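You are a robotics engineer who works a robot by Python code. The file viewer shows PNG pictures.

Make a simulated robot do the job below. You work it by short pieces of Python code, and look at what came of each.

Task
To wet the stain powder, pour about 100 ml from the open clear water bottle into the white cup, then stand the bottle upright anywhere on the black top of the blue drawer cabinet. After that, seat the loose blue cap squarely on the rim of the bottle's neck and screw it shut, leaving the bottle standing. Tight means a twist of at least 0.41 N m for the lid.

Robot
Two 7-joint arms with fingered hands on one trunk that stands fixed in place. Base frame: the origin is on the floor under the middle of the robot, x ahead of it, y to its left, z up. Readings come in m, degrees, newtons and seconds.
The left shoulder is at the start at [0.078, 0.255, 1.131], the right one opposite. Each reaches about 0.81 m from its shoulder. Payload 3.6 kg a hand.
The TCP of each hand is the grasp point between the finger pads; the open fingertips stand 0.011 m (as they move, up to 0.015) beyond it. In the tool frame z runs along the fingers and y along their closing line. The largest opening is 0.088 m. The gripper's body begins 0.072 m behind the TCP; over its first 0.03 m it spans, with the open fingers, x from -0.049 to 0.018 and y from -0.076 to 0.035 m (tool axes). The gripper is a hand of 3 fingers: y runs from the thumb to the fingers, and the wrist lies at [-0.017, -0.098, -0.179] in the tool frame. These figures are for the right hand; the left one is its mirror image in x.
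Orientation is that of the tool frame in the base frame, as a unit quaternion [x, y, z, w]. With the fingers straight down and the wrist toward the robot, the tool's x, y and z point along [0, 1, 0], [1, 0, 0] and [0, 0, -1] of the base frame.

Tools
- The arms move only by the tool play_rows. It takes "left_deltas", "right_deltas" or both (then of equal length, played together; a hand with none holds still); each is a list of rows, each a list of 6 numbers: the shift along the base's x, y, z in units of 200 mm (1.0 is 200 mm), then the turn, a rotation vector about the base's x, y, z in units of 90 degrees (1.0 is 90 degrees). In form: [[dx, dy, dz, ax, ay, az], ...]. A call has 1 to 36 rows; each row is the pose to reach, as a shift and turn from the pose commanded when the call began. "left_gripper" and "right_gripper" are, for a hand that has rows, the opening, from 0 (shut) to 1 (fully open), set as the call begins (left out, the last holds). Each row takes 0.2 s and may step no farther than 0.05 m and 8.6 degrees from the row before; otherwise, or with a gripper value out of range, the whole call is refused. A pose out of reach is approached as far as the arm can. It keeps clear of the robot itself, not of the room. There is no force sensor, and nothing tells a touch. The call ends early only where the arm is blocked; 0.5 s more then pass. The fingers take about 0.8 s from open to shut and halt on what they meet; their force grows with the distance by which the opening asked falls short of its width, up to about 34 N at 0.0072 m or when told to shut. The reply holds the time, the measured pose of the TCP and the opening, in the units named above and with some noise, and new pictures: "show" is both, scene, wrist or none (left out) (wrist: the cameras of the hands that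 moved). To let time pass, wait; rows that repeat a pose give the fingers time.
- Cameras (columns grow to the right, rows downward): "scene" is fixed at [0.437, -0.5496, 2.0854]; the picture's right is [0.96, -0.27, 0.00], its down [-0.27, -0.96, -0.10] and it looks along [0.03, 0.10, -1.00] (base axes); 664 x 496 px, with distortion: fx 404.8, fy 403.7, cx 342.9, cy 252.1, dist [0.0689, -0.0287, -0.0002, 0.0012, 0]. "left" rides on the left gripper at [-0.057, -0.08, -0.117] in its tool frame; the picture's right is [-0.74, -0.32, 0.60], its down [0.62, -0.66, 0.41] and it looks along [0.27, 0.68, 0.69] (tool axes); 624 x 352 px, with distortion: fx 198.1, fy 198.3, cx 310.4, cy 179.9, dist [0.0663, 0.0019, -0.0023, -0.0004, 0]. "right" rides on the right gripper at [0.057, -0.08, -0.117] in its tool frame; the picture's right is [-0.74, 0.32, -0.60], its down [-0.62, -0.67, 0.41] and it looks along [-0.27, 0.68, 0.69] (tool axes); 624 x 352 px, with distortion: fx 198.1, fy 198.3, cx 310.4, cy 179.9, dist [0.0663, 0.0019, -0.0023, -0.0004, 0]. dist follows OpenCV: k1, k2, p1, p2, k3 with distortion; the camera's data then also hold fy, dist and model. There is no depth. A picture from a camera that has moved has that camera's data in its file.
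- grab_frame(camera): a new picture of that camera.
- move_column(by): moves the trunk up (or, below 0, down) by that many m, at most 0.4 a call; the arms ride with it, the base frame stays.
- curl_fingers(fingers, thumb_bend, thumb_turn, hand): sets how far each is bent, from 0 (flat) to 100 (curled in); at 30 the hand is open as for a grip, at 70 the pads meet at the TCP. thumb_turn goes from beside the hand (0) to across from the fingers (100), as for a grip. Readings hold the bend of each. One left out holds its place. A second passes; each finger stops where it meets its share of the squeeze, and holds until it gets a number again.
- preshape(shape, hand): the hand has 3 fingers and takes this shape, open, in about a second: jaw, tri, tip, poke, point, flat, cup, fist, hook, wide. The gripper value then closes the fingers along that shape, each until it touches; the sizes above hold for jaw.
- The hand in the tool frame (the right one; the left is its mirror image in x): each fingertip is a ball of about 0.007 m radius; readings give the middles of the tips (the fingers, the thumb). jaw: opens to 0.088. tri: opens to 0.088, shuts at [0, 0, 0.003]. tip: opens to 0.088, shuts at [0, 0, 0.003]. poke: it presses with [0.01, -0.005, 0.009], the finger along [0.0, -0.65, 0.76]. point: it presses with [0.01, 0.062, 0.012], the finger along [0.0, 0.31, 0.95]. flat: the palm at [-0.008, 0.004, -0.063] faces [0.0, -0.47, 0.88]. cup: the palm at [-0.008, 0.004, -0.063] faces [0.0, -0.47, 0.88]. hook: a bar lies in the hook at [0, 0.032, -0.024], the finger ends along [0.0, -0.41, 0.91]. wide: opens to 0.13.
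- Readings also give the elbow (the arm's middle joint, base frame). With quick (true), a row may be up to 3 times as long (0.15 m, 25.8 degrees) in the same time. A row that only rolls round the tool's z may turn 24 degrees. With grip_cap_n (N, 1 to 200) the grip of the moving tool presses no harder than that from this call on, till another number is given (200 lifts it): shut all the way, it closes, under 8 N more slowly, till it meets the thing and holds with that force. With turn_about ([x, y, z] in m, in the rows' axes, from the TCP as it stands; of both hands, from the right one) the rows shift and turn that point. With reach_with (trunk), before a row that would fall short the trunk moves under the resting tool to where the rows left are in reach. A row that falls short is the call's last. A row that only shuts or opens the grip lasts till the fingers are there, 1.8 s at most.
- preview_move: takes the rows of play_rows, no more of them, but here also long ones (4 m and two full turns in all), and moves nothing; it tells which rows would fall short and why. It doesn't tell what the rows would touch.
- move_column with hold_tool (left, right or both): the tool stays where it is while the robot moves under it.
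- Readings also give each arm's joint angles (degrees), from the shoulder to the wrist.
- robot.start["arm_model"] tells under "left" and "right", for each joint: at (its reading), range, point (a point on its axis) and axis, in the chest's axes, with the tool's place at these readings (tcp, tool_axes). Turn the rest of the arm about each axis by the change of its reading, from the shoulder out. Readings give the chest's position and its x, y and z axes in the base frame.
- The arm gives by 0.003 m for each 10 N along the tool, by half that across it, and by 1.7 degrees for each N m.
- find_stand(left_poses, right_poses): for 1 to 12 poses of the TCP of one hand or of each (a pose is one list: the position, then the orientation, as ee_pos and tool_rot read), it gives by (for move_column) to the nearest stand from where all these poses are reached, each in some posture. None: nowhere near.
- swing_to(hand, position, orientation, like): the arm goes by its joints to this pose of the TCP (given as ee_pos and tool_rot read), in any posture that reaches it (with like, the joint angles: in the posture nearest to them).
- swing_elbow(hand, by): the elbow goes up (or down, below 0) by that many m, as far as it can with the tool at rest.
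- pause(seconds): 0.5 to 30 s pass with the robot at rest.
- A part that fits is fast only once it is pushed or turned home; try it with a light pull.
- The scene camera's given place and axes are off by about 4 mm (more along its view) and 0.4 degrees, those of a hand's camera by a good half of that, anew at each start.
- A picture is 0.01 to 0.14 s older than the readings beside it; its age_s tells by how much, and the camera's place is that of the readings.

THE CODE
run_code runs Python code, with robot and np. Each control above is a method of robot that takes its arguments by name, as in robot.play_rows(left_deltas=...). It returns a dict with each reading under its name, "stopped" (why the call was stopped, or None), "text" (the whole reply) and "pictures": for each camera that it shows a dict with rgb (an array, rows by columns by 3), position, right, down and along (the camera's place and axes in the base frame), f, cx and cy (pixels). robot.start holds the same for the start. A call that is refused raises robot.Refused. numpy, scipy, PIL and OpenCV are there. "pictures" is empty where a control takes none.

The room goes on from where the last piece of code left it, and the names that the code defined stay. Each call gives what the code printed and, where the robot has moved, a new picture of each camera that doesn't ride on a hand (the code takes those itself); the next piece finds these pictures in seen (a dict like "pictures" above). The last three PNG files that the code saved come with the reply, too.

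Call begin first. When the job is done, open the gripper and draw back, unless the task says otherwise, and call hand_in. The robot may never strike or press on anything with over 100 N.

Request:
begin()

```text
The code runs in /workdir/runs/start0.
time: 0.0
left_ee_pos: [0.438, -0.0285, 1.2337]
left_tool_rot: [0.707, 0.708, 0.0, -0.002]
left_grip_width: 0.0878
left_shape: jaw
left_bend: [30.0, 30.0, 97.0]
left_fingertips: [[-0.0102, 0.0515, 0.0029], [0.0092, 0.0507, 0.0034], [0.0005, -0.0517, 0.0009]]
left_joint angles: [124.8, 3.4, -63.5, 90.1, 78.0, -115.4, 81.5]
left_elbow: [0.3518, 0.2478, 1.2795]
right_ee_pos: [0.3388, -0.4617, 1.2466]
right_tool_rot: [0.707, 0.707, -0.001, -0.001]
right_grip_width: 0.0877
right_shape: jaw
right_bend: [30.0, 30.0, 97.0]
right_fingertips: [[0.0102, 0.0506, 0.0028], [-0.0105, 0.0515, 0.0035], [0.0004, -0.0518, 0.0009]]
right_joint angles: [25.7, 98.6, 40.1, 107.3, 104.0, -106.2, 23.6]
right_elbow: [0.0823, -0.5599, 1.2019]
trunk travel left (down, up): [-0.275, 0.482]
chest position: [0.0608, -0.0014, 1.1328]
chest axes: [[0.9881, -0.0002, -0.1536], [0.0004, 1.0, 0.0015], [0.1536, -0.0015, 0.9881]]
at 0 s; pictures: scene
```

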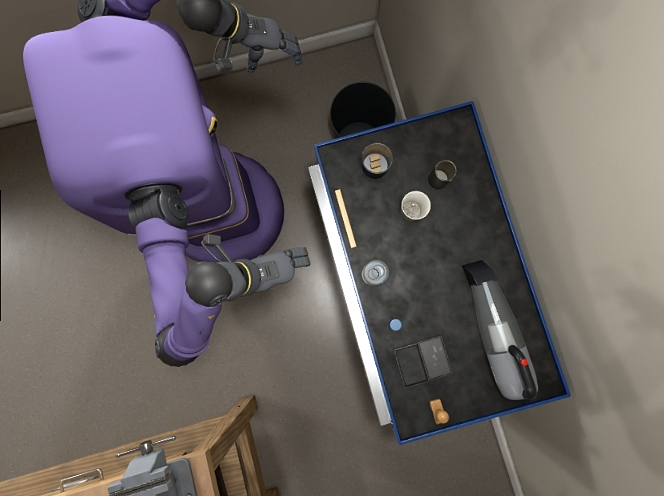

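```python
import pickle, json, cv2
from PIL import Image
print({k:v for k,v in robot.start.items() if k not in ('pictures','text')})
def save(p,name,scale=1,crop=None):
    im=Image.fromarray(p['rgb'] if isinstance(p,dict) else p)
    if crop: im=im.crop(crop)
    im=im.resize((int(im.width*scale),int(im.height*scale)),Image.LANCZOS)
    im.save(name)
p=robot.start['pictures']['scene']
print({k:v for k,v in p.items() if k!='rgb'})
save(p,'s.png',3.5,(300,80,590,460))
for c in ('left','right'):
    r=robot.grab_frame(camera=c); q=r['pictures'][c]; save(q,c+'.png',2)
    print({k:v for k,v in q.items() if k!='rgb'})
```

```text
{'stopped': None, 'time': 0.0, 'left_ee_pos': [0.438, -0.0285, 1.2337], 'left_tool_rot': [0.707, 0.708, 0.0, -0.002], 'left_grip_width': 0.0878, 'left_shape': 'jaw', 'left_bend': [30.0, 30.0, 97.0], 'left_fingertips': [[-0.0102, 0.0515, 0.0029], [0.0092, 0.0507, 0.0034], [0.0005, -0.0517, 0.0009]], 'left_joint angles': [124.8, 3.4, -63.5, 90.1, 78.0, -115.4, 81.5], 'left_elbow': [0.3518, 0.2478, 1.2795], 'right_ee_pos': [0.3388, -0.4617, 1.2466], 'right_tool_rot': [0.707, 0.707, -0.001, -0.001], 'right_grip_width': 0.0877, 'right_shape': 'jaw', 'right_bend': [30.0, 30.0, 97.0], 'right_fingertips': [[0.0102, 0.0506, 0.0028], [-0.0105, 0.0515, 0.0035], [0.0004, -0.0518, 0.0009]], 'right_joint angles': [25.7, 98.6, 40.1, 107.3, 104.0, -106.2, 23.6], 'right_elbow': [0.0823, -0.5599, 1.2019], 'trunk travel left (down, up)': [-0.275, 0.482], 'chest position': [0.0608, -0.0014, 1.1328], 'chest axes': [[0.9881, -0.0002, -0.1536], [0.0004, 1.0, 0.0015], [0.1536, -0.0015, 0.9881]], 'arm_model': {'left': {'at': [124.82, 3.38, -63.46, 90.12, 77.97, -115.4, 81.46], 'range': [[-66.0, 170.0], [-23.0, 147.0], [-147.0, 147.0], [2.0, 144.0], [-164.0, 164.0], [-115.0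, 115.0], [-172.0, 172.0]], 'point': [[0.0167, 0.1882, 0.0002], [0.0167, 0.2563, 0.0001], [0.0932, 0.2618, 0.0537], [0.2656, 0.2488, 0.1903], [0.2697, 0.1683, 0.2435], [0.2276, -0.0065, 0.3212], [0.2671, -0.0066, 0.2829]], 'axis': [[-0.0002, -1.0, 0.0014], [-0.5734, 0.0013, 0.8193], [-0.8178, -0.0596, -0.5723], [0.5345, -0.4471, -0.7172], [0.2148, 0.8926, -0.3964], [-0.688, -0.1498, -0.7101], [-0.7183, 0.0013, 0.6957]], 'slides': [False, False, False, False, False, False, False], 'tcp': [0.352, -0.0236, 0.1596], 'tool_axes': [[0.0001, 1.0, -0.0018], [0.9879, 0.0002, 0.155], [0.155, -0.0018, -0.9879]]}, 'right': {'at': [25.73, 98.58, 40.07, 107.26, 104.01, -106.23, 23.61], 'range': [[-66.0, 170.0], [-23.0, 147.0], [-147.0, 147.0], [2.0, 144.0], [-164.0, 164.0], [-115.0, 115.0], [-172.0, 172.0]], 'point': [[0.0166, -0.1849, 0.0008], [0.0166, -0.253, 0.0009], [0.0104, -0.3455, 0.0136], [0.0081, -0.5586, 0.0696], [0.0478, -0.5497, 0.1573], [0.1284, -0.474, 0.319], [0.1679, -0.4742, 0.2808]], 'axis': [[-0.0002, -1.0, 0.0014], [-0.8996, -0.0004, -0.4367], [-0.0654, -0.9886, 0.1356], [-0.9095, 0.1149, 0.3995], [0.4115, 0.3861, 0.8256], [0.2778, -0.9159, 0.2899], [0.7185, -0.0023, -0.6956]], 'slides': [False, False, False, False, False, False, False], 'tcp': [0.2528, -0.4578, 0.1574], 'tool_axes': [[0.0008, 1.0, -0.0024], [0.9879, -0.0004, 0.1552], [0.1552, -0.0025, -0.9879]]}}}
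{'position': array([ 0.437 , -0.5496,  2.0854]), 'right': array([ 0.9639, -0.2663,  0.    ]), 'down': array([-0.265 , -0.9592, -0.0987]), 'along': array([ 0.0263,  0.0952, -0.9951]), 'f': 404.8, 'cx': 342.9, 'cy': 252.1, 'fy': 403.7, 'dist': array([ 0.0689, -0.0287, -0.0002,  0.0012,  0.    ]), 'model': 'radial', 'age_s': 0.081}
{'position': array([ 0.3558, -0.0848,  1.3512]), 'right': array([-0.3193, -0.733 , -0.6006]), 'down': array([-0.6654,  0.6247, -0.4087]), 'along': array([ 0.6748,  0.2691, -0.6872]), 'f': 198.1, 'cx': 310.4, 'cy': 179.9, 'fy': 198.3, 'dist': array([ 0.0663,  0.0019, -0.0023, -0.0004,  0.    ]), 'model': 'radial', 'age_s': 0.044}
{'position': array([ 0.2584, -0.4038,  1.3642]), 'right': array([ 0.3195, -0.7356,  0.5974]), 'down': array([-0.6657, -0.6229, -0.4111]), 'along': array([ 0.6744, -0.2662, -0.6887]), 'f': 198.1, 'cx': 310.4, 'cy': 179.9, 'fy': 198.3, 'dist': array([ 0.0663,  0.0019, -0.0023, -0.0004,  0.    ]), 'model': 'radial', 'age_s': 0.051}
at 0 s; pictures: s.png, left.png, right.png
```

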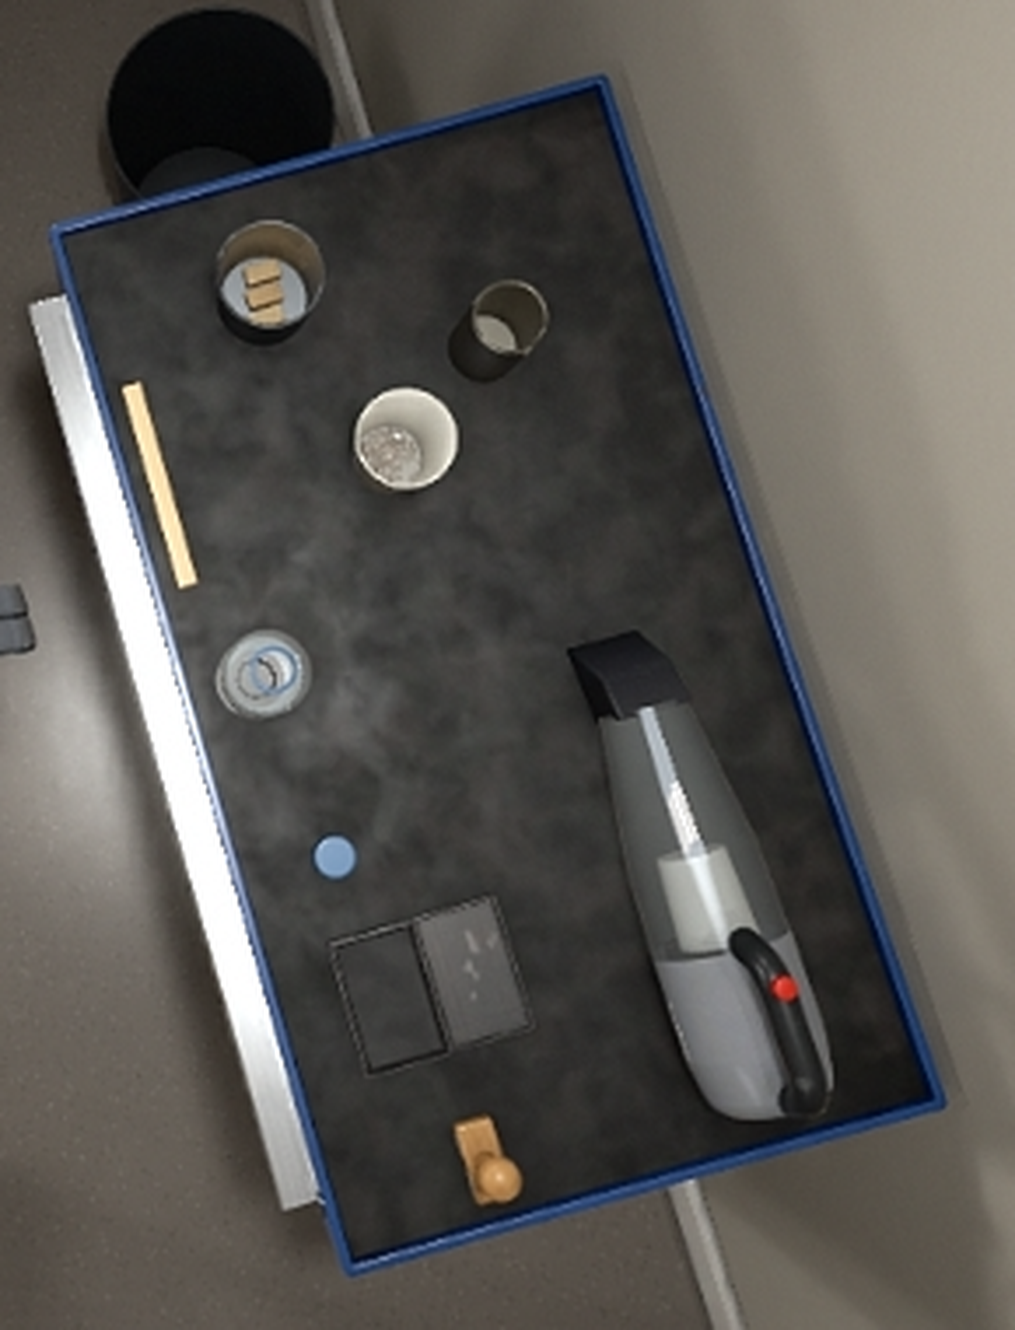

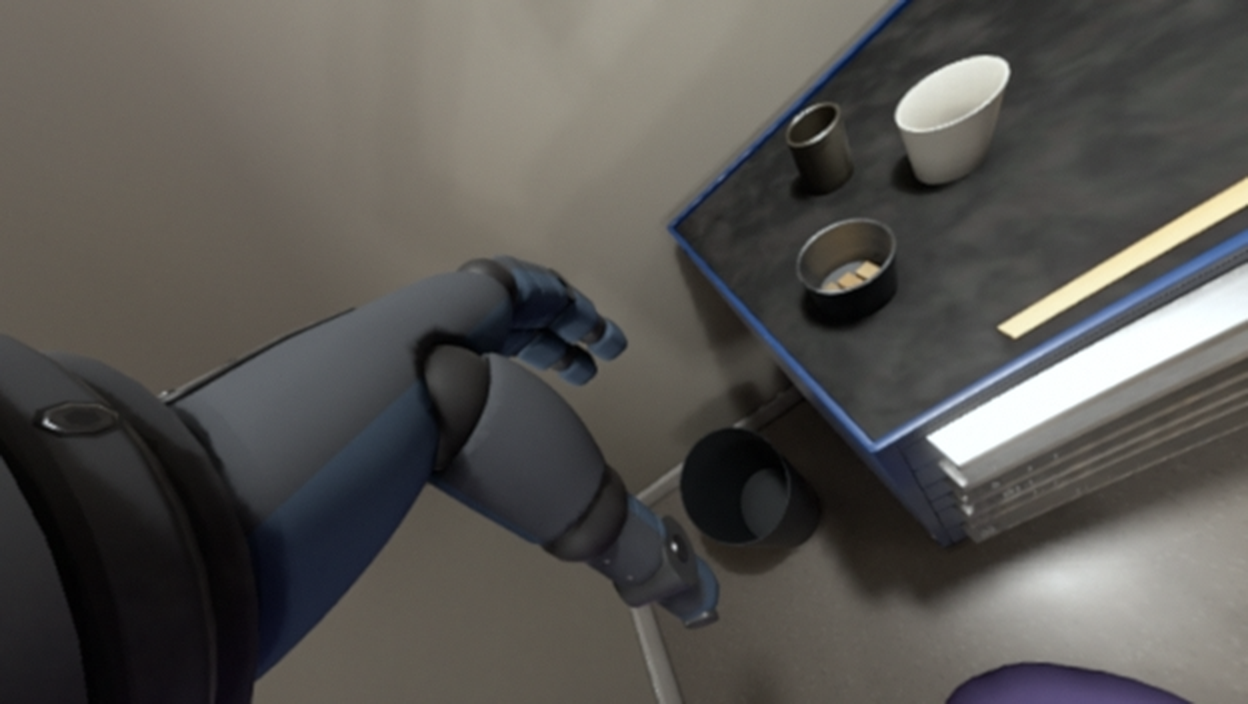

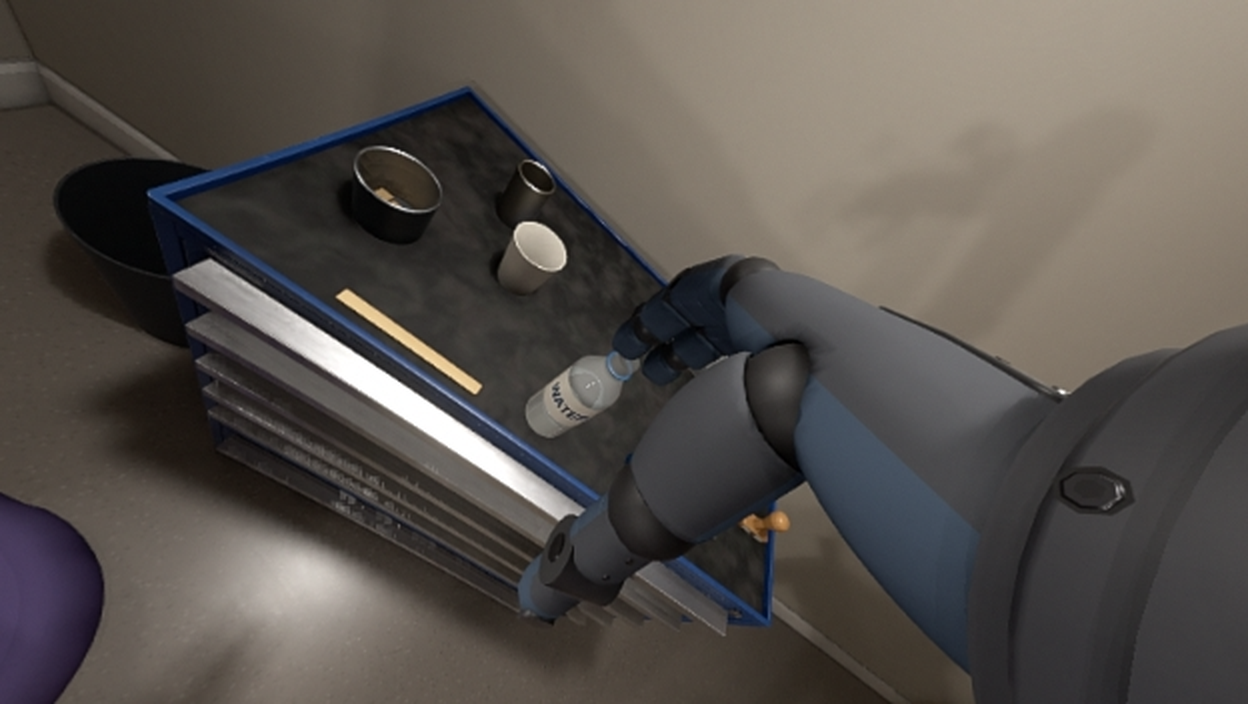

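```python
from scipy.spatial.transform import Rotation as Rot
def ray(p,u,v):
    K=np.array([[p['f'],0,p['cx']],[0,p.get('fy',p['f']),p['cy']],[0,0,1.]])
    x,y=cv2.undistortPointsIter(np.array([[[u,v]]],float),K,np.array(p['dist'],float),None,None,(cv2.TERM_CRITERIA_COUNT|cv2.TERM_CRITERIA_EPS,100,1e-9))[0,0]
    d=x*np.array(p['right'])+y*np.array(p['down'])+np.array(p['along'])
    return np.array(p['position']),d/np.linalg.norm(d)
def proj(p,X):
    X=np.atleast_2d(X)-np.array(p['position'])
    c=np.stack([X@p['right'],X@p['down'],X@p['along']],1)
    K=np.array([[p['f'],0,p['cx']],[0,p.get('fy',p['f']),p['cy']],[0,0,1.]])
    return cv2.projectPoints(c,np.zeros(3),np.zeros(3),K,np.array(p['dist'],float))[0][:,0]
def onz(p,u,v,z):
    o,d=ray(p,u,v); return o+d*(z-o[2])/d[2]
def tri(obs):
    A=np.zeros((3,3));b=np.zeros(3);rs=[]
    for p,u,v in obs:
        o,d=ray(p,u,v);M=np.eye(3)-np.outer(d,d);A+=M;b+=M@o;rs.append((o,M))
    X=np.linalg.solve(A,b)
    return X.round(4),[round(float(np.linalg.norm(M@(X-o))),4) for o,M in rs]
S0=robot.start['pictures']['scene']
L0=robot.grab_frame(camera='left')['pictures']['left'];R0=robot.grab_frame(camera='right')['pictures']['right']
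sc=lambda u,v:(S0,300+(u+.5)/3.5-.5,80+(v+.5)/3.5-.5)
h=lambda p,u,v:(p,(u+.5)/2-.5,(v+.5)/2-.5)
print('NL',tri([sc(55,230),h(R0,152,193),h(L0,875,450)]))
print('FL',tri([sc(603,78),h(R0,468,90),h(L0,670,229)]))
print('NR',tri([sc(350,1273),h(R0,770,622)]))
print('cup rim',tri([sc(406,439),h(R0,540,247),h(L0,952,93)]))
print('stick',tri([sc(132,383),h(R0,342,293),h(L0,1005,332)]))
print('ring',tri([sc(272,669),h(R0,620,365)]))
print('metal',tri([sc(510,318),h(R0,536,177),h(L0,814,123)]))
print('tin',tri([sc(270,275),h(R0,397,179),h(L0,846,254)]))
save(R0,'a.png',6,(230,90,360,240)); save(S0,'b.png',10,(350,245,420,340))
```

```text
NL (array([ 0.479 , -0.1066,  0.9126]), [0.0049, 0.0039, 0.0034])
FL (array([ 0.9624, -0.1048,  0.9064]), [0.0025, 0.0045, 0.0024])
NR (array([ 0.4815, -0.9879,  0.9063]), [0.005, 0.005])
cup rim (array([ 0.6971, -0.3703,  0.9831]), [0.003, 0.0009, 0.0036])
stick (array([ 0.5083, -0.2508,  0.9061]), [0.0058, 0.0036, 0.0049])
ring (array([ 0.5352, -0.519 ,  1.0737]), [0.0023, 0.0023])
metal (array([ 0.8008, -0.3002,  0.989 ]), [0.0024, 0.0013, 0.0031])
tin (array([ 0.6316, -0.2103,  0.9721]), [0.0026, 0.0007, 0.003])
at 0 s; pictures: a.png, b.png
```

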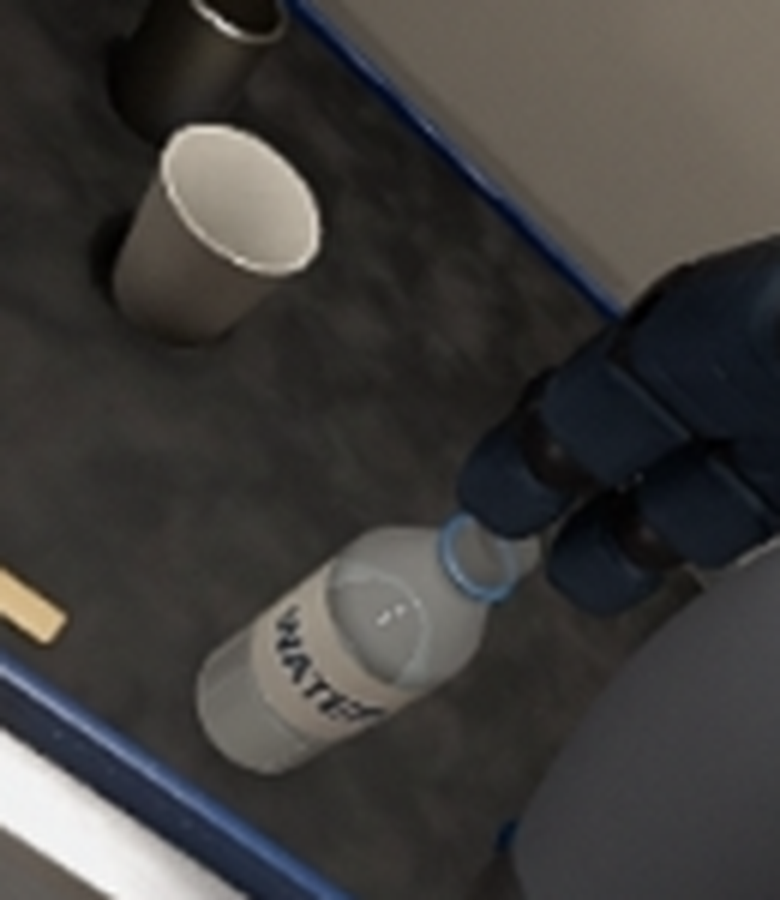

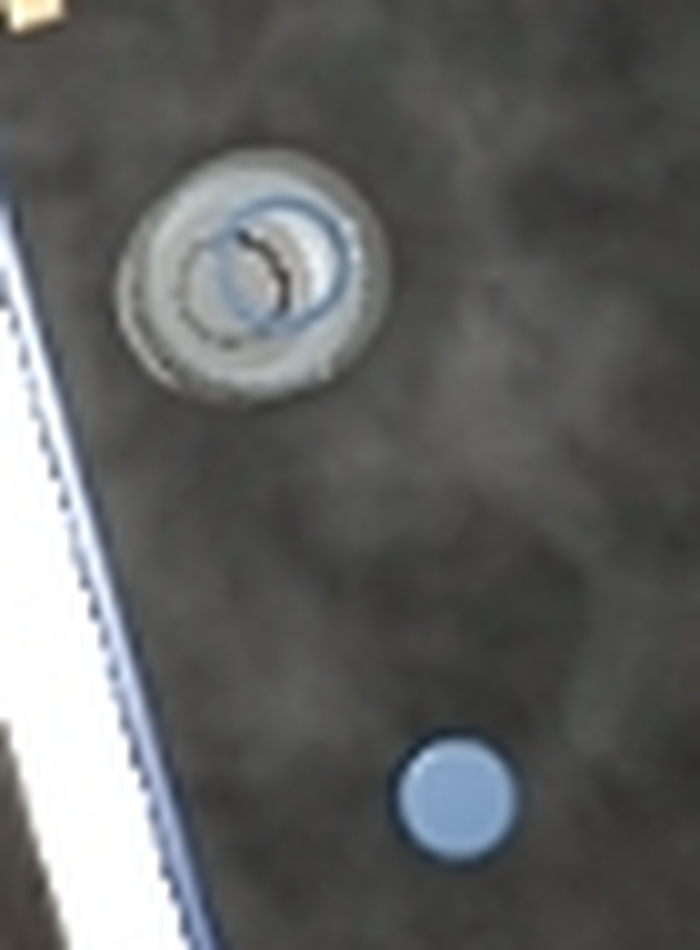

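```python
from scipy.spatial.transform import Slerp
CMD={}
LAST={}
def upd(r):
    LAST.update({k:v for k,v in r.items() if k not in('pictures','text')}); return r
def meas(hand,r=None):
    r=r or LAST
    return np.array(r[hand+'_ee_pos']),Rot.from_quat(r[hand+'_tool_rot'])
def sync(hand,r=None): CMD[hand]=meas(hand,r)
upd(robot.start); sync('left'); sync('right')
def RM(x=None,y=None,z=None):
    if x is None: x=np.cross(y,z)
    if y is None: y=np.cross(z,x)
    if z is None: z=np.cross(x,y)
    return Rot.from_matrix(np.array([x,y,z],float).T)
def Rz(a): return Rot.from_euler('z',a,degrees=True)
def side(hand,yaw):
    return Rz(yaw)*(RM(y=[0,-1,0],z=[1,0,0]) if hand=='right' else RM(y=[0,1,0],z=[1,0,0]))
def down(yaw): return Rz(yaw)*RM(y=[1,0,0],z=[0,0,-1])
def rows_of(hand,poses):
    p0,r0=CMD[hand]
    return [list(map(float,np.r_[(np.array(p)-p0)/0.2,(r*r0.inv()).as_rotvec(degrees=True)/90])) for p,r in poses]
def interp(a,b,ds=0.03,da=6,ease=True):
    (p0,r0),(p1,r1)=a,b; p1=np.array(p1,float)
    rv=(r1*r0.inv()).as_rotvec()
    n=max(np.linalg.norm(p1-p0)/ds,np.degrees(np.linalg.norm(rv))/da)
    n=max(1,int(np.ceil(n*(1.5 if ease else 1))))
    t=np.arange(1,n+1)/n
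    if ease: t=t*t*(3-2*t)
    return [(p0+(p1-p0)*s,Rot.from_rotvec(rv*s)*r0) for s in t]
def play(hand,poses,grip=None,**kw):
    for i in range(0,len(poses),36):
        ch=poses[i:i+36]
        a={hand+'_deltas':rows_of(hand,ch)}
        if grip is not None and i==0: a[hand+'_gripper']=grip
        r=upd(robot.play_rows(**a,**kw))
        CMD[hand]=(np.array(ch[-1][0],float),ch[-1][1])
        if r['stopped']:
            print('STOPPED',r['stopped']); print(r['text']); sync(hand); break
    return r
def stat(hand):
    p,r=meas(hand);pc,rc=CMD[hand]
    print(hand,'t',LAST['time'],'pos',p,'err mm',((p-pc)*1000).round(1),'rot err',(r*rc.inv()).as_rotvec(degrees=True).round(2),'w',LAST[hand+'_grip_width'],'bend',LAST[hand+'_bend'],'q',LAST[hand+'_joint angles'],'elb',LAST[hand+'_elbow'])
def go(hand,p=None,r=None,grip=None,ds=0.04,da=8,**kw):
    p=CMD[hand][0] if p is None else np.array(p,float); r=CMD[hand][1] if r is None else r
    o=play(hand,interp(CMD[hand],(p,r),ds,da),grip,**kw); stat(hand); return o
def prev(hand,poses):
    r=robot.preview_move(**{hand+'_deltas':rows_of(hand,poses)}); print(r['text']); return r
def grab(c):
    r=robot.grab_frame(camera=c); return r['pictures'][c]
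def P7(p,r): return [float(x) for x in np.r_[p,r.as_quat()]]
prev('right',[((0.36,-0.52,1.12),side('right',0)),((0.38,-0.52,1.0),side('right',0)),((0.55,-0.52,0.98),side('right',0))])
for x,y,yaw in [(0.58,-0.33,-50),(0.58,-0.33,-70),(0.56,-0.47,-60),(0.56,-0.47,-80),(0.535,-0.52,-80)]:
    print(x,y,yaw,robot.find_stand(left_poses=[P7((x,y,0.99),side('left',yaw))])['text'])
```

```text
right hand would fall short: row 1, 2, 3 (row 1: joint 4 at its end (1 is at the shoulder); short by 0.045 m and 38.0 degrees; another posture of the arm reaches the last pose; with reach_with the robot looks for a place from which the rows are in reach)
right fingertips at the last pose, as now bent (base frame): [[0.552, -0.569, 0.991], [0.552, -0.569, 0.971], [0.55, -0.467, 0.981]]
0.58 -0.33 -50 by: None
0.58 -0.33 -70 by: None
0.56 -0.47 -60 by: None
0.56 -0.47 -80 by: None
0.535 -0.52 -80 by: None
at 0 s; pictures: scene
```

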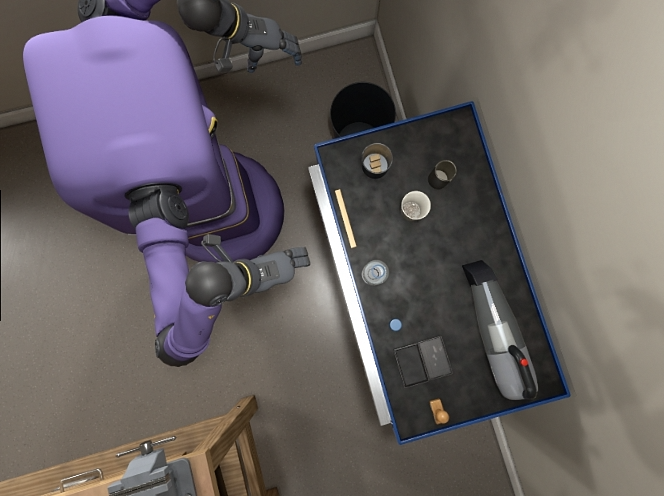

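```python
from scipy.optimize import least_squares
AM=robot.start['arm_model']
def chest(): return np.array(LAST['chest position']),np.array(LAST['chest axes']).T
def fk(hand,q,ch=None,pts=False):
    m=AM[hand];R=np.eye(3);t=np.zeros(3);P=[]
    for i in range(7):
        a=np.array(m['axis'][i]);a=a/np.linalg.norm(a);pt=np.array(m['point'][i])
        P.append(R@pt+t)
        Ri=Rot.from_rotvec(a*np.radians(q[i]-m['at'][i])).as_matrix()
        t=t+R@(pt-Ri@pt);R=R@Ri
    cp,cR=ch or chest()
    p=cp+cR@(R@np.array(m['tcp'])+t);Rt=cR@R@np.array(m['tool_axes']).T
    if pts: return p,Rot.from_matrix(Rt),[cp+cR@x for x in P]
    return p,Rot.from_matrix(Rt)
for hd in('left','right'):
    p,r,P=fk(hd,LAST[hd+'_joint angles'],pts=True);print(p,r.as_quat(),np.round(P,3))
def ik(hand,p,r,q0,ch=None,w=0.0005):
    rg=np.array(AM[hand]['range']);q0=np.clip(q0,rg[:,0]+1.1,rg[:,1]-1.1)
    def f(q):
        a,b=fk(hand,q,ch);return np.r_[(a-p)*100,(b*r.inv()).as_rotvec()*20,(q-q0)*w]
    s=least_squares(f,q0,bounds=(rg[:,0]+1,rg[:,1]-1),max_nfev=60)
    return s.x,np.linalg.norm(s.fun[:6])
for x,y in [(0.53,-0.16),(0.55,-0.2),(0.56,-0.25),(0.56,-0.3),(0.55,-0.33),(0.53,-0.4),(0.53,-0.46)]:
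    print(x,y,[(yaw,robot.find_stand(left_poses=[P7((x,y,1.0),side('left',yaw))]).get('by')) for yaw in(-30,-50,-70,-85,-100)])
```

```text
[ 0.43332166 -0.02515115  1.23611427] [7.06750890e-01 7.07462445e-01 2.28085522e-05 2.60478944e-04] [[ 0.077  0.187  1.131]
 [ 0.077  0.255  1.131]
 [ 0.161  0.26   1.172]
 [ 0.353  0.247  1.28 ]
 [ 0.365  0.167  1.332]
 [ 0.335 -0.008  1.415]
 [ 0.368 -0.008  1.371]]
[ 0.33464215 -0.4593199   1.2488556 ] [7.07227989e-01 7.06984091e-01 2.76803472e-05 1.43759597e-03] [[ 0.077 -0.186  1.131]
 [ 0.077 -0.254  1.131]
 [ 0.073 -0.347  1.144]
 [ 0.079 -0.56   1.2  ]
 [ 0.132 -0.551  1.28 ]
 [ 0.236 -0.476  1.428]
 [ 0.27  -0.476  1.384]]
0.53 -0.16 [(-30, -0.1), (-50, 0.0), (-70, 0.0), (-85, 0.0), (-100, 0.0)]
0.55 -0.2 [(-30, None), (-50, -0.1), (-70, 0.0), (-85, 0.0), (-100, -0.1)]
0.56 -0.25 [(-30, None), (-50, -0.2), (-70, -0.1), (-85, -0.1), (-100, -0.2)]
0.56 -0.3 [(-30, None), (-50, None), (-70, -0.2), (-85, -0.2), (-100, -0.2)]
0.55 -0.33 [(-30, None), (-50, None), (-70, None), (-85, -0.2), (-100, -0.2)]
0.53 -0.4 [(-30, None), (-50, None), (-70, None), (-85, None), (-100, None)]
0.53 -0.46 [(-30, None), (-50, None), (-70, None), (-85, None), (-100, None)]
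at 0 s; pictures: scene
```

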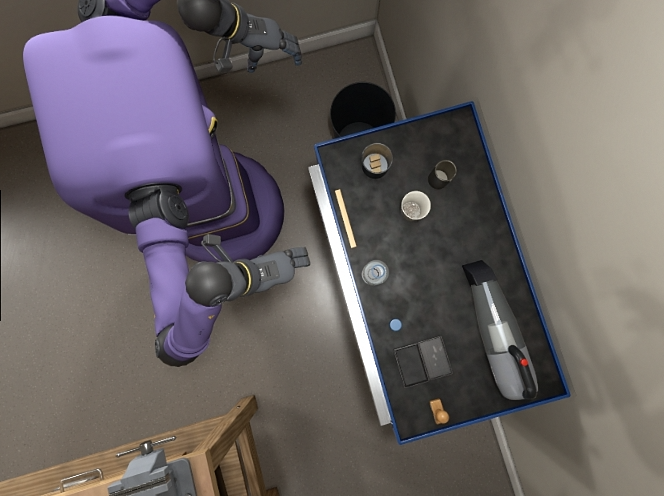

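```python
def tilt(rot,ang,yaw):
    # tilt about the hand's roll axis heading (yaw-37)
    a=np.radians(yaw-37); return Rot.from_rotvec(-np.radians(ang)*np.array([np.cos(a),np.sin(a),0]))*rot
path=[((0.45,-0.56,1.24),side('right',0)),((0.44,-0.56,1.15),side('right',0)),((0.42,-0.54,1.0),side('right',0)),((0.55,-0.52,0.98),side('right',0)),((0.55,-0.52,1.03),side('right',15)),((0.66,-0.48,1.03),tilt(side('right',15),90,15)),((0.6,-0.5,1.03),side('right',15)),((0.53,-0.3,1.1),side('right',45)),((0.53,-0.16,0.98),side('right',45)),((0.46,-0.23,1.0),side('right',45))]
prev('right',path)
q=np.array(LAST['right_joint angles'])
for p,r in path:
    q,e=ik('right',np.array(p),r,q);print(p,q.round(),round(e,3),fk('right',q,pts=True)[2][3].round(3))
```

```text
right hand would fall short: row 10 (row 10: joint 4 at its end (1 is at the shoulder); short by 0.006 m and 0.0 degrees; the last pose is in reach with the trunk moved by 0.05 m; with reach_with the robot looks for a place from which the rows are in reach)
right fingertips at the last pose, as now bent (base frame): [[0.497, -0.263, 1.011], [0.497, -0.263, 0.991], [0.424, -0.192, 1.001]]
(0.45, -0.56, 1.24) [ 37.  40.  35. 132.  13. -86. 100.] 0.0 [ 0.206 -0.468  0.941]
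(0.44, -0.56, 1.15) [ 21.  26.  43. 136.  12. -72.  96.] 0.0 [ 0.154 -0.409  0.869]
(0.42, -0.54, 1.0) [ -0.   4.  44. 134.  10. -40.  92.] 0.0 [ 0.049 -0.298  0.822]
(0.55, -0.52, 0.98) [ 21.  -1.  34. 114.  -7. -33.  88.] 0.0 [ 0.166 -0.267  0.83 ]
(0.55, -0.52, 1.03) [ 16.  18.  32. 116.  19. -41.  87.] 0.0 [ 0.141 -0.366  0.845]
(0.66, -0.48, 1.03) [ 35.  40.  -5. 100.  -7. -45.  43.] 0.0 [ 0.211 -0.453  0.929]
(0.6, -0.5, 1.03) [ 27.  10.  30. 109.  15. -41.  78.] 0.0 [ 0.199 -0.325  0.851]
(0.53, -0.3, 1.1) [ 22.  13.  18. 136.  32. -62.  83.] 0.0 [ 0.174 -0.334  0.844]
(0.53, -0.16, 0.98) [  4.  -9.  -3. 130.   9. -37.  74.] 0.0 [ 0.082 -0.206  0.821]
(0.46, -0.23, 1.0) [ -7.  16.   2. 143.  10. -35.  98.] 0.484 [ 0.022 -0.34   0.834]
at 0 s; pictures: scene
```

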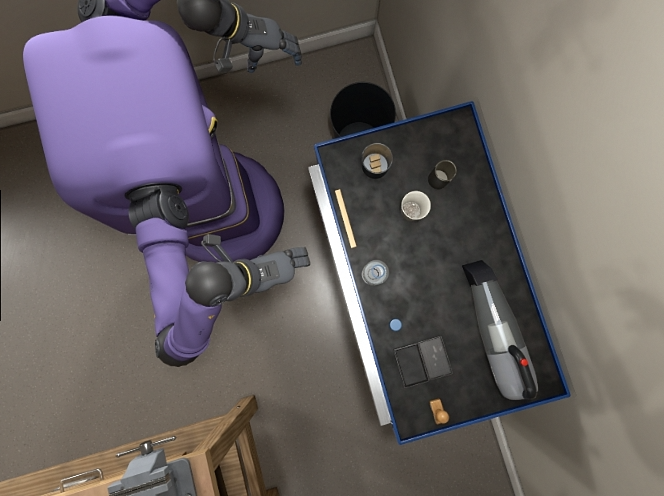

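```python
V={}
go('right',(0.45,-0.50,1.24),side('right',0))
V['a']=grab('right');save(V['a'],'a.png',2)
go('right',(0.43,-0.58,1.12),side('right',0))
V['b']=grab('right');save(V['b'],'b.png',2)
go('right',(0.43,-0.58,1.0),side('right',0))
V['c']=grab('right');save(V['c'],'c.png',2)
```

```text
right t 5.6 pos [ 0.4486 -0.4981  1.2409] err mm [-1.4  1.9  0.9] rot err [-0.   -0.08 -0.16] w 0.0877 bend [30.0, 30.0, 97.0] q [33.3, 50.7, 24.9, 141.2, 10.9, -94.6, 119.2] elb [0.1811, -0.506, 0.9711]
right t 7.2 pos [ 0.4288 -0.5788  1.1215] err mm [-1.2  1.2  1.5] rot err [ 0.16  0.   -0.16] w 0.0877 bend [30.0, 30.0, 97.0] q [5.3, 30.7, 47.4, 135.5, 14.2, -61.9, 107.0] elb [0.0833, -0.4335, 0.8735]
right t 8.6 pos [ 0.4287 -0.5793  1.0001] err mm [-1.3  0.7  0.1] rot err [ 0.08 -0.32 -0.24] w 0.0877 bend [30.0, 30.0, 97.0] q [-3.8, 14.6, 44.0, 127.9, 8.4, -37.1, 102.7] elb [0.0349, -0.3525, 0.8364]
at 9 s; pictures: scene, a.png, b.png, c.png
```

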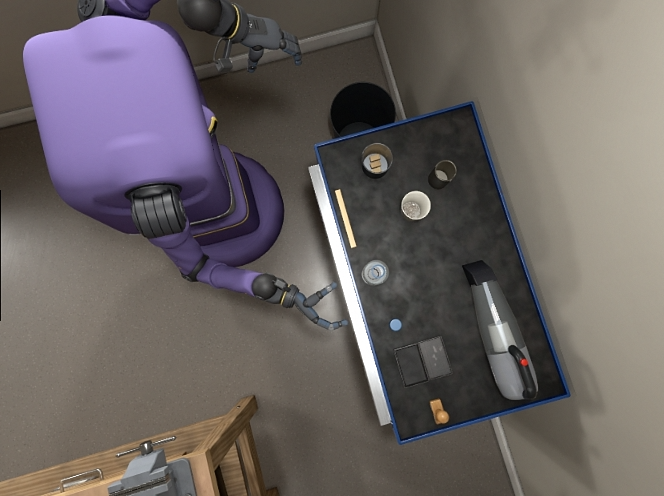

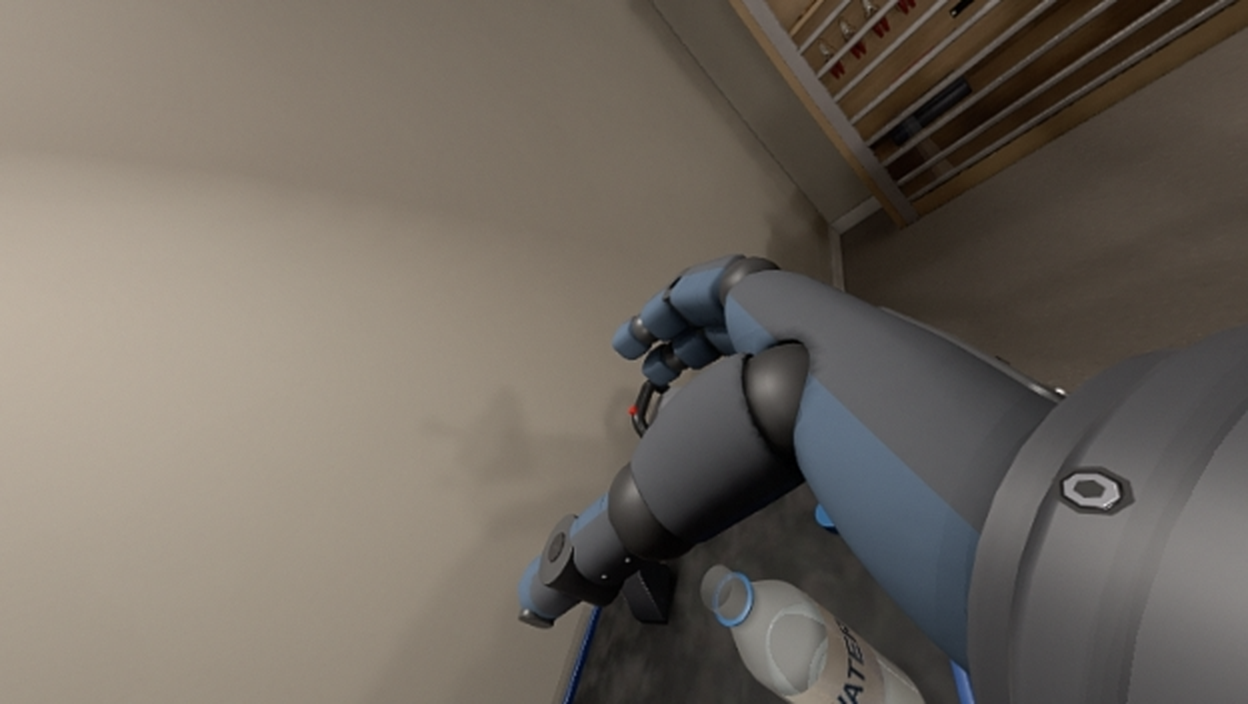

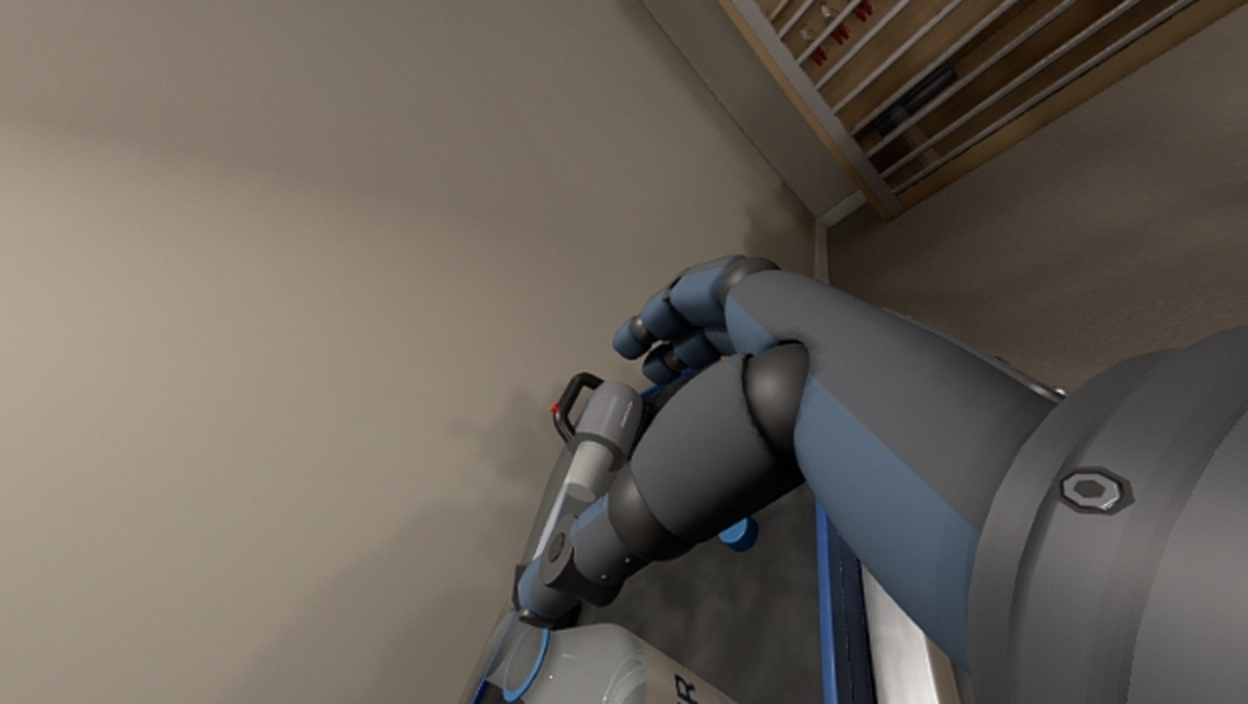

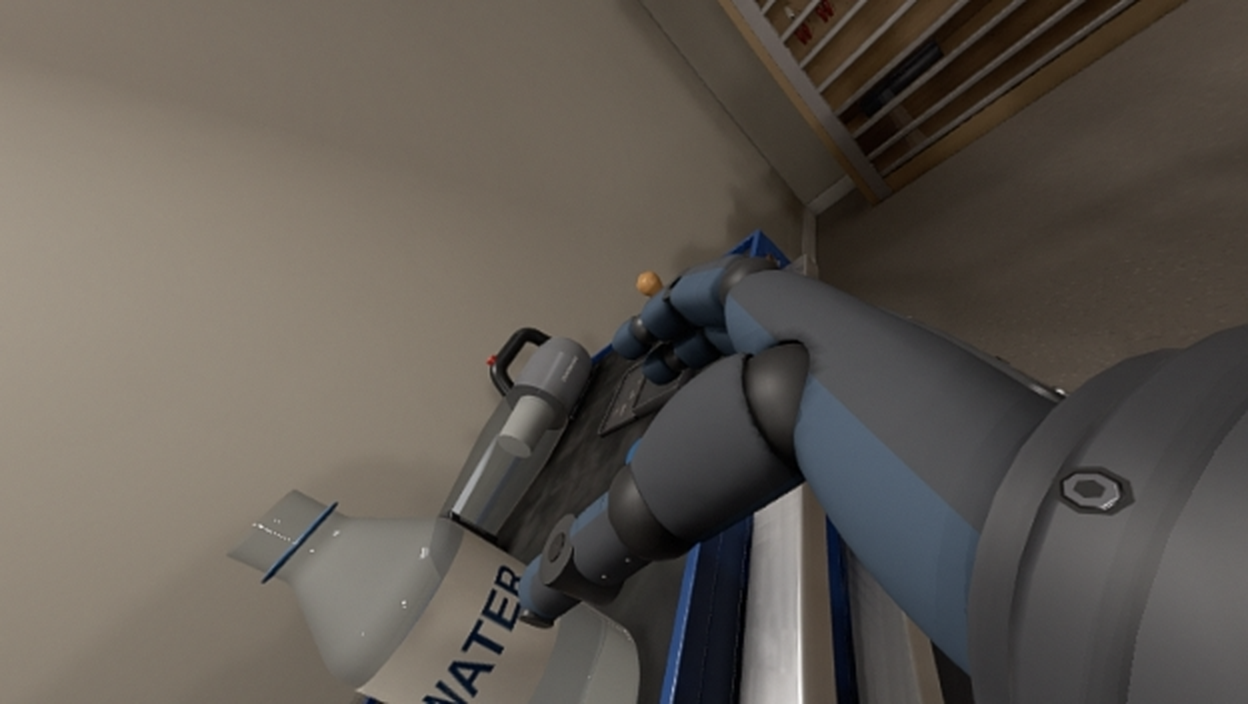

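```python
from PIL import ImageDraw
def plane_view(p,C,ex,ey,xr,yr,res=0.00025,grid=0.01,gain=1.0,name=None,marks=None):
    # ex: picture right, ey: picture up; ranges in m about C
    xs=np.arange(xr[0],xr[1],res);ys=np.arange(yr[1],yr[0],-res)
    X=np.array(C)+xs[None,:,None]*np.array(ex)+ys[:,None,None]*np.array(ey)
    D=X-np.array(p['position']);z=D@p['along'];x=(D@p['right'])/z;y=(D@p['down'])/z
    k1,k2,p1,p2,k3=p['dist'];r2=x*x+y*y;s=1+k1*r2+k2*r2*r2
    u=p['f']*(x*s+2*p1*x*y+p2*(r2+2*x*x))+p['cx'];v=p['fy']*(y*s+p1*(r2+2*y*y)+2*p2*x*y)+p['cy']
    u[z<=0]=-99
    im=cv2.remap(p['rgb'],u.astype('f4'),v.astype('f4'),cv2.INTER_CUBIC)
    im=np.clip(im.astype(float)*gain,0,255).astype('u1')
    I=Image.fromarray(im);d=ImageDraw.Draw(I)
    if grid:
        gx=np.arange(np.ceil(xr[0]/grid),xr[1]/grid)*grid;gy=np.arange(np.ceil(yr[0]/grid),yr[1]/grid)*grid
        for a in gx:
            d.text(((a-xr[0])/res-6,2),'%d'%round(a*1000),fill=(255,255,0))
            for b in gy:
                px,py=(a-xr[0])/res,(yr[1]-b)/res;d.point([(px,py),(px+1,py),(px,py+1),(px-1,py),(px,py-1)],fill=(255,0,0) if abs(a)<1e-6 or abs(b)<1e-6 else (255,255,0))
        for b in gy: d.text((2,(yr[1]-b)/res-5),'%d'%round(b*1000),fill=(255,255,0))
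    if marks is not None:
        o=np.array(p['position']);n=np.cross(ex,ey)
        for M in marks:
            M=np.atleast_2d(M);t=((np.array(C)-o)@n)/((M-o)@n);Q=o+(M-o)*t[:,None]-np.array(C)
            for qq in Q:
                px,py=(qq@ex-xr[0])/res,(yr[1]-qq@ey)/res;d.ellipse([px-.7,py-.7,px+.7,py+.7],fill=(0,255,0))
    if name: I.save(name)
    return I
def vview(p,C,xr=(-.05,.05),yr=(-.02,.22),**k):
    d=np.array(C)-p['position'];d[2]=0;d/=np.linalg.norm(d)
    return plane_view(p,C,np.array([d[1],-d[0],0]),np.array([0,0,1.]),xr,yr,**k)
def hview(p,C,r=0.06,**k):  # right = -y, up = +x
    return plane_view(p,C,np.array([0,-1.,0]),np.array([1.,0,0]),(-r,r),(-r,r),**k)
def cat(ims,name):
    W=sum(i.width for i in ims);H=max(i.height for i in ims);I=Image.new('RGB',(W,H));x=0
    for i in ims: I.paste(i,(x,0));x+=i.width
    I.save(name)
print(tri([h(V['a'],733,600),h(V['c'],300,542),h(R0,620,365)]))
print(tri([(S0,350+28.5-.5,245+26.5-.5),h(V['c'],300,542)]))
B=np.array([0.535,-0.519,0.9])
cat([vview(V[k],B,gain=1.3) for k in 'abc']+[vview(R0,B,gain=1.3)],'a.png')
```

```text
(array([ 0.5484, -0.5212,  1.0616]), [0.0004, 0.0005, 0.0007])
(array([ 0.5369, -0.5206,  1.0612]), [0.001, 0.001])
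at 9 s; pictures: a.png
```

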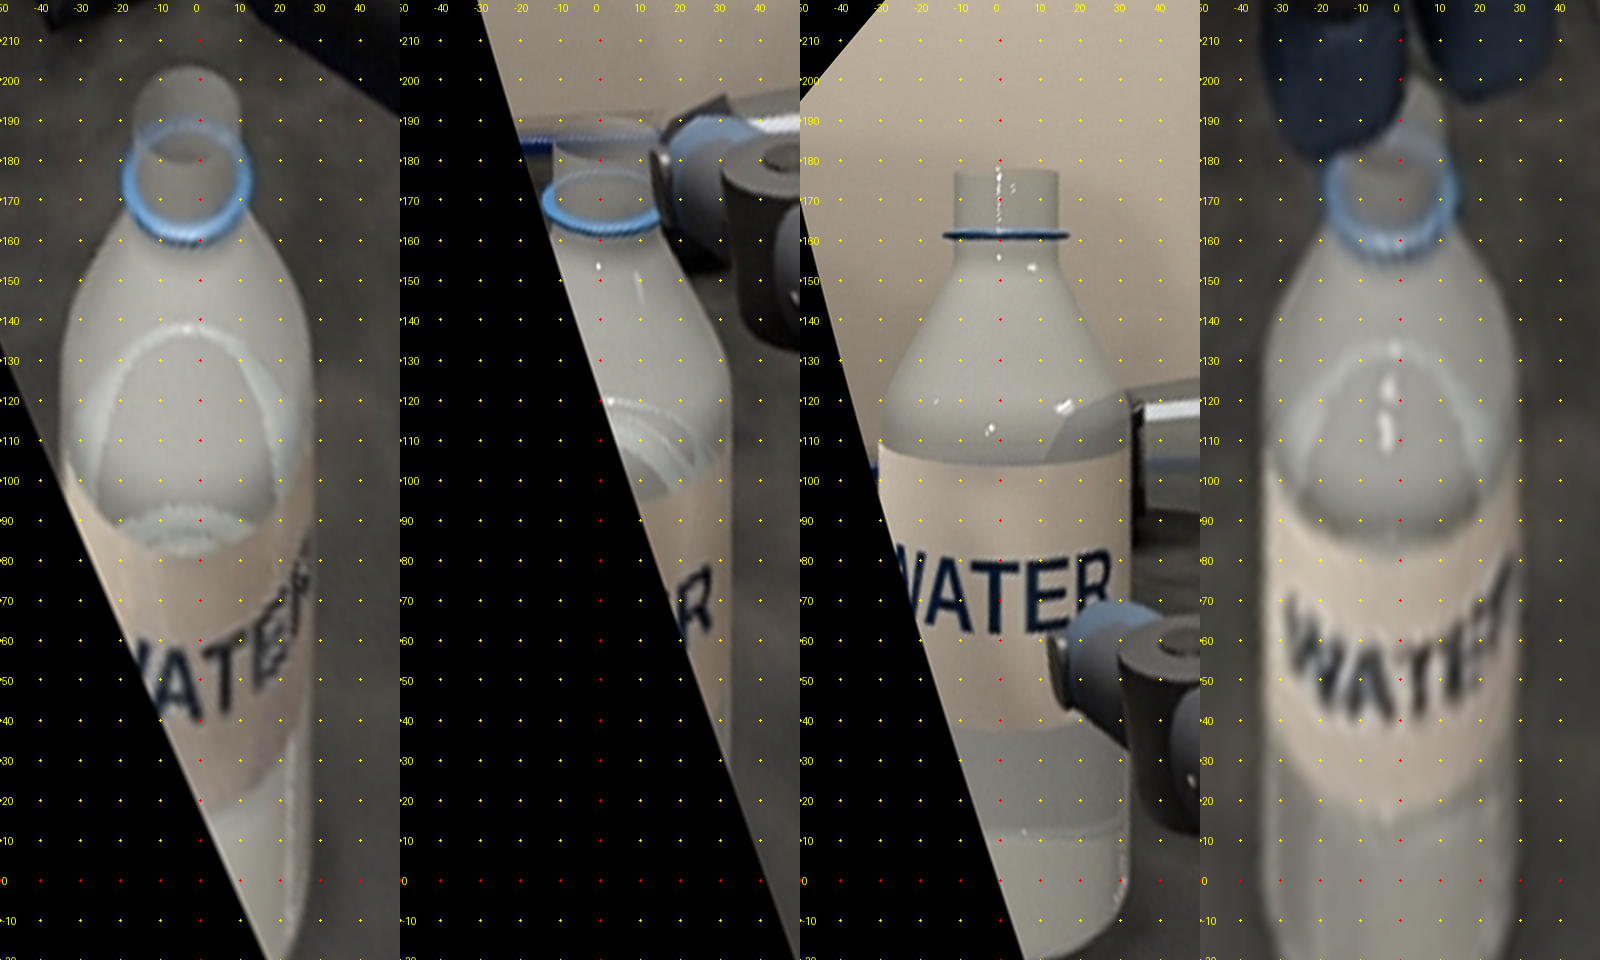

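```python
def pd(pitch,yaw): return Rz(yaw)*Rot.from_euler('y',-(90-pitch),degrees=True)*down(0)
for k,p,r in [('d',(0.42,-0.60,1.0),pd(60,0)),('e',(0.44,-0.60,1.10),pd(75,0)),('f',(0.50,-0.61,1.18),pd(100,10))]:
    go('right',p,r); V[k]=grab('right')
B=np.array([0.546,-0.521,0.9])
cat([vview(V[k],B,gain=1.3) for k in 'cdef'],'a.png')
save(V['d'],'b.png',2);save(V['f'],'c.png',2)
```

```text
right t 13.7 pos [ 0.4191 -0.5984  1.0016] err mm [-0.9  1.6  1.6] rot err [ 0.2   0.   -0.11] w 0.0877 bend [30.0, 30.0, 97.0] q [-32.5, 55.7, 63.9, 109.3, 86.4, -47.6, -16.1] elb [-0.0155, -0.5292, 1.0075]
right t 14.9 pos [ 0.4376 -0.5965  1.1022] err mm [-2.4  3.5  2.2] rot err [-0.08 -0.03 -0.01] w 0.0877 bend [30.0, 30.0, 97.0] q [-31.5, 77.2, 74.2, 98.6, 87.8, -72.1, -4.1] elb [0.0594, -0.5642, 1.0959]
right t 16.6 pos [ 0.4987 -0.6089  1.18  ] err mm [-1.3  1.1  0. ] rot err [ 0.09 -0.21  0.18] w 0.0877 bend [30.0, 30.0, 97.0] q [-36.4, 117.4, 69.4, 45.8, 103.5, -93.8, -26.9] elb [0.205, -0.518, 1.2421]
at 17 s; pictures: scene, a.png, b.png, c.png
```

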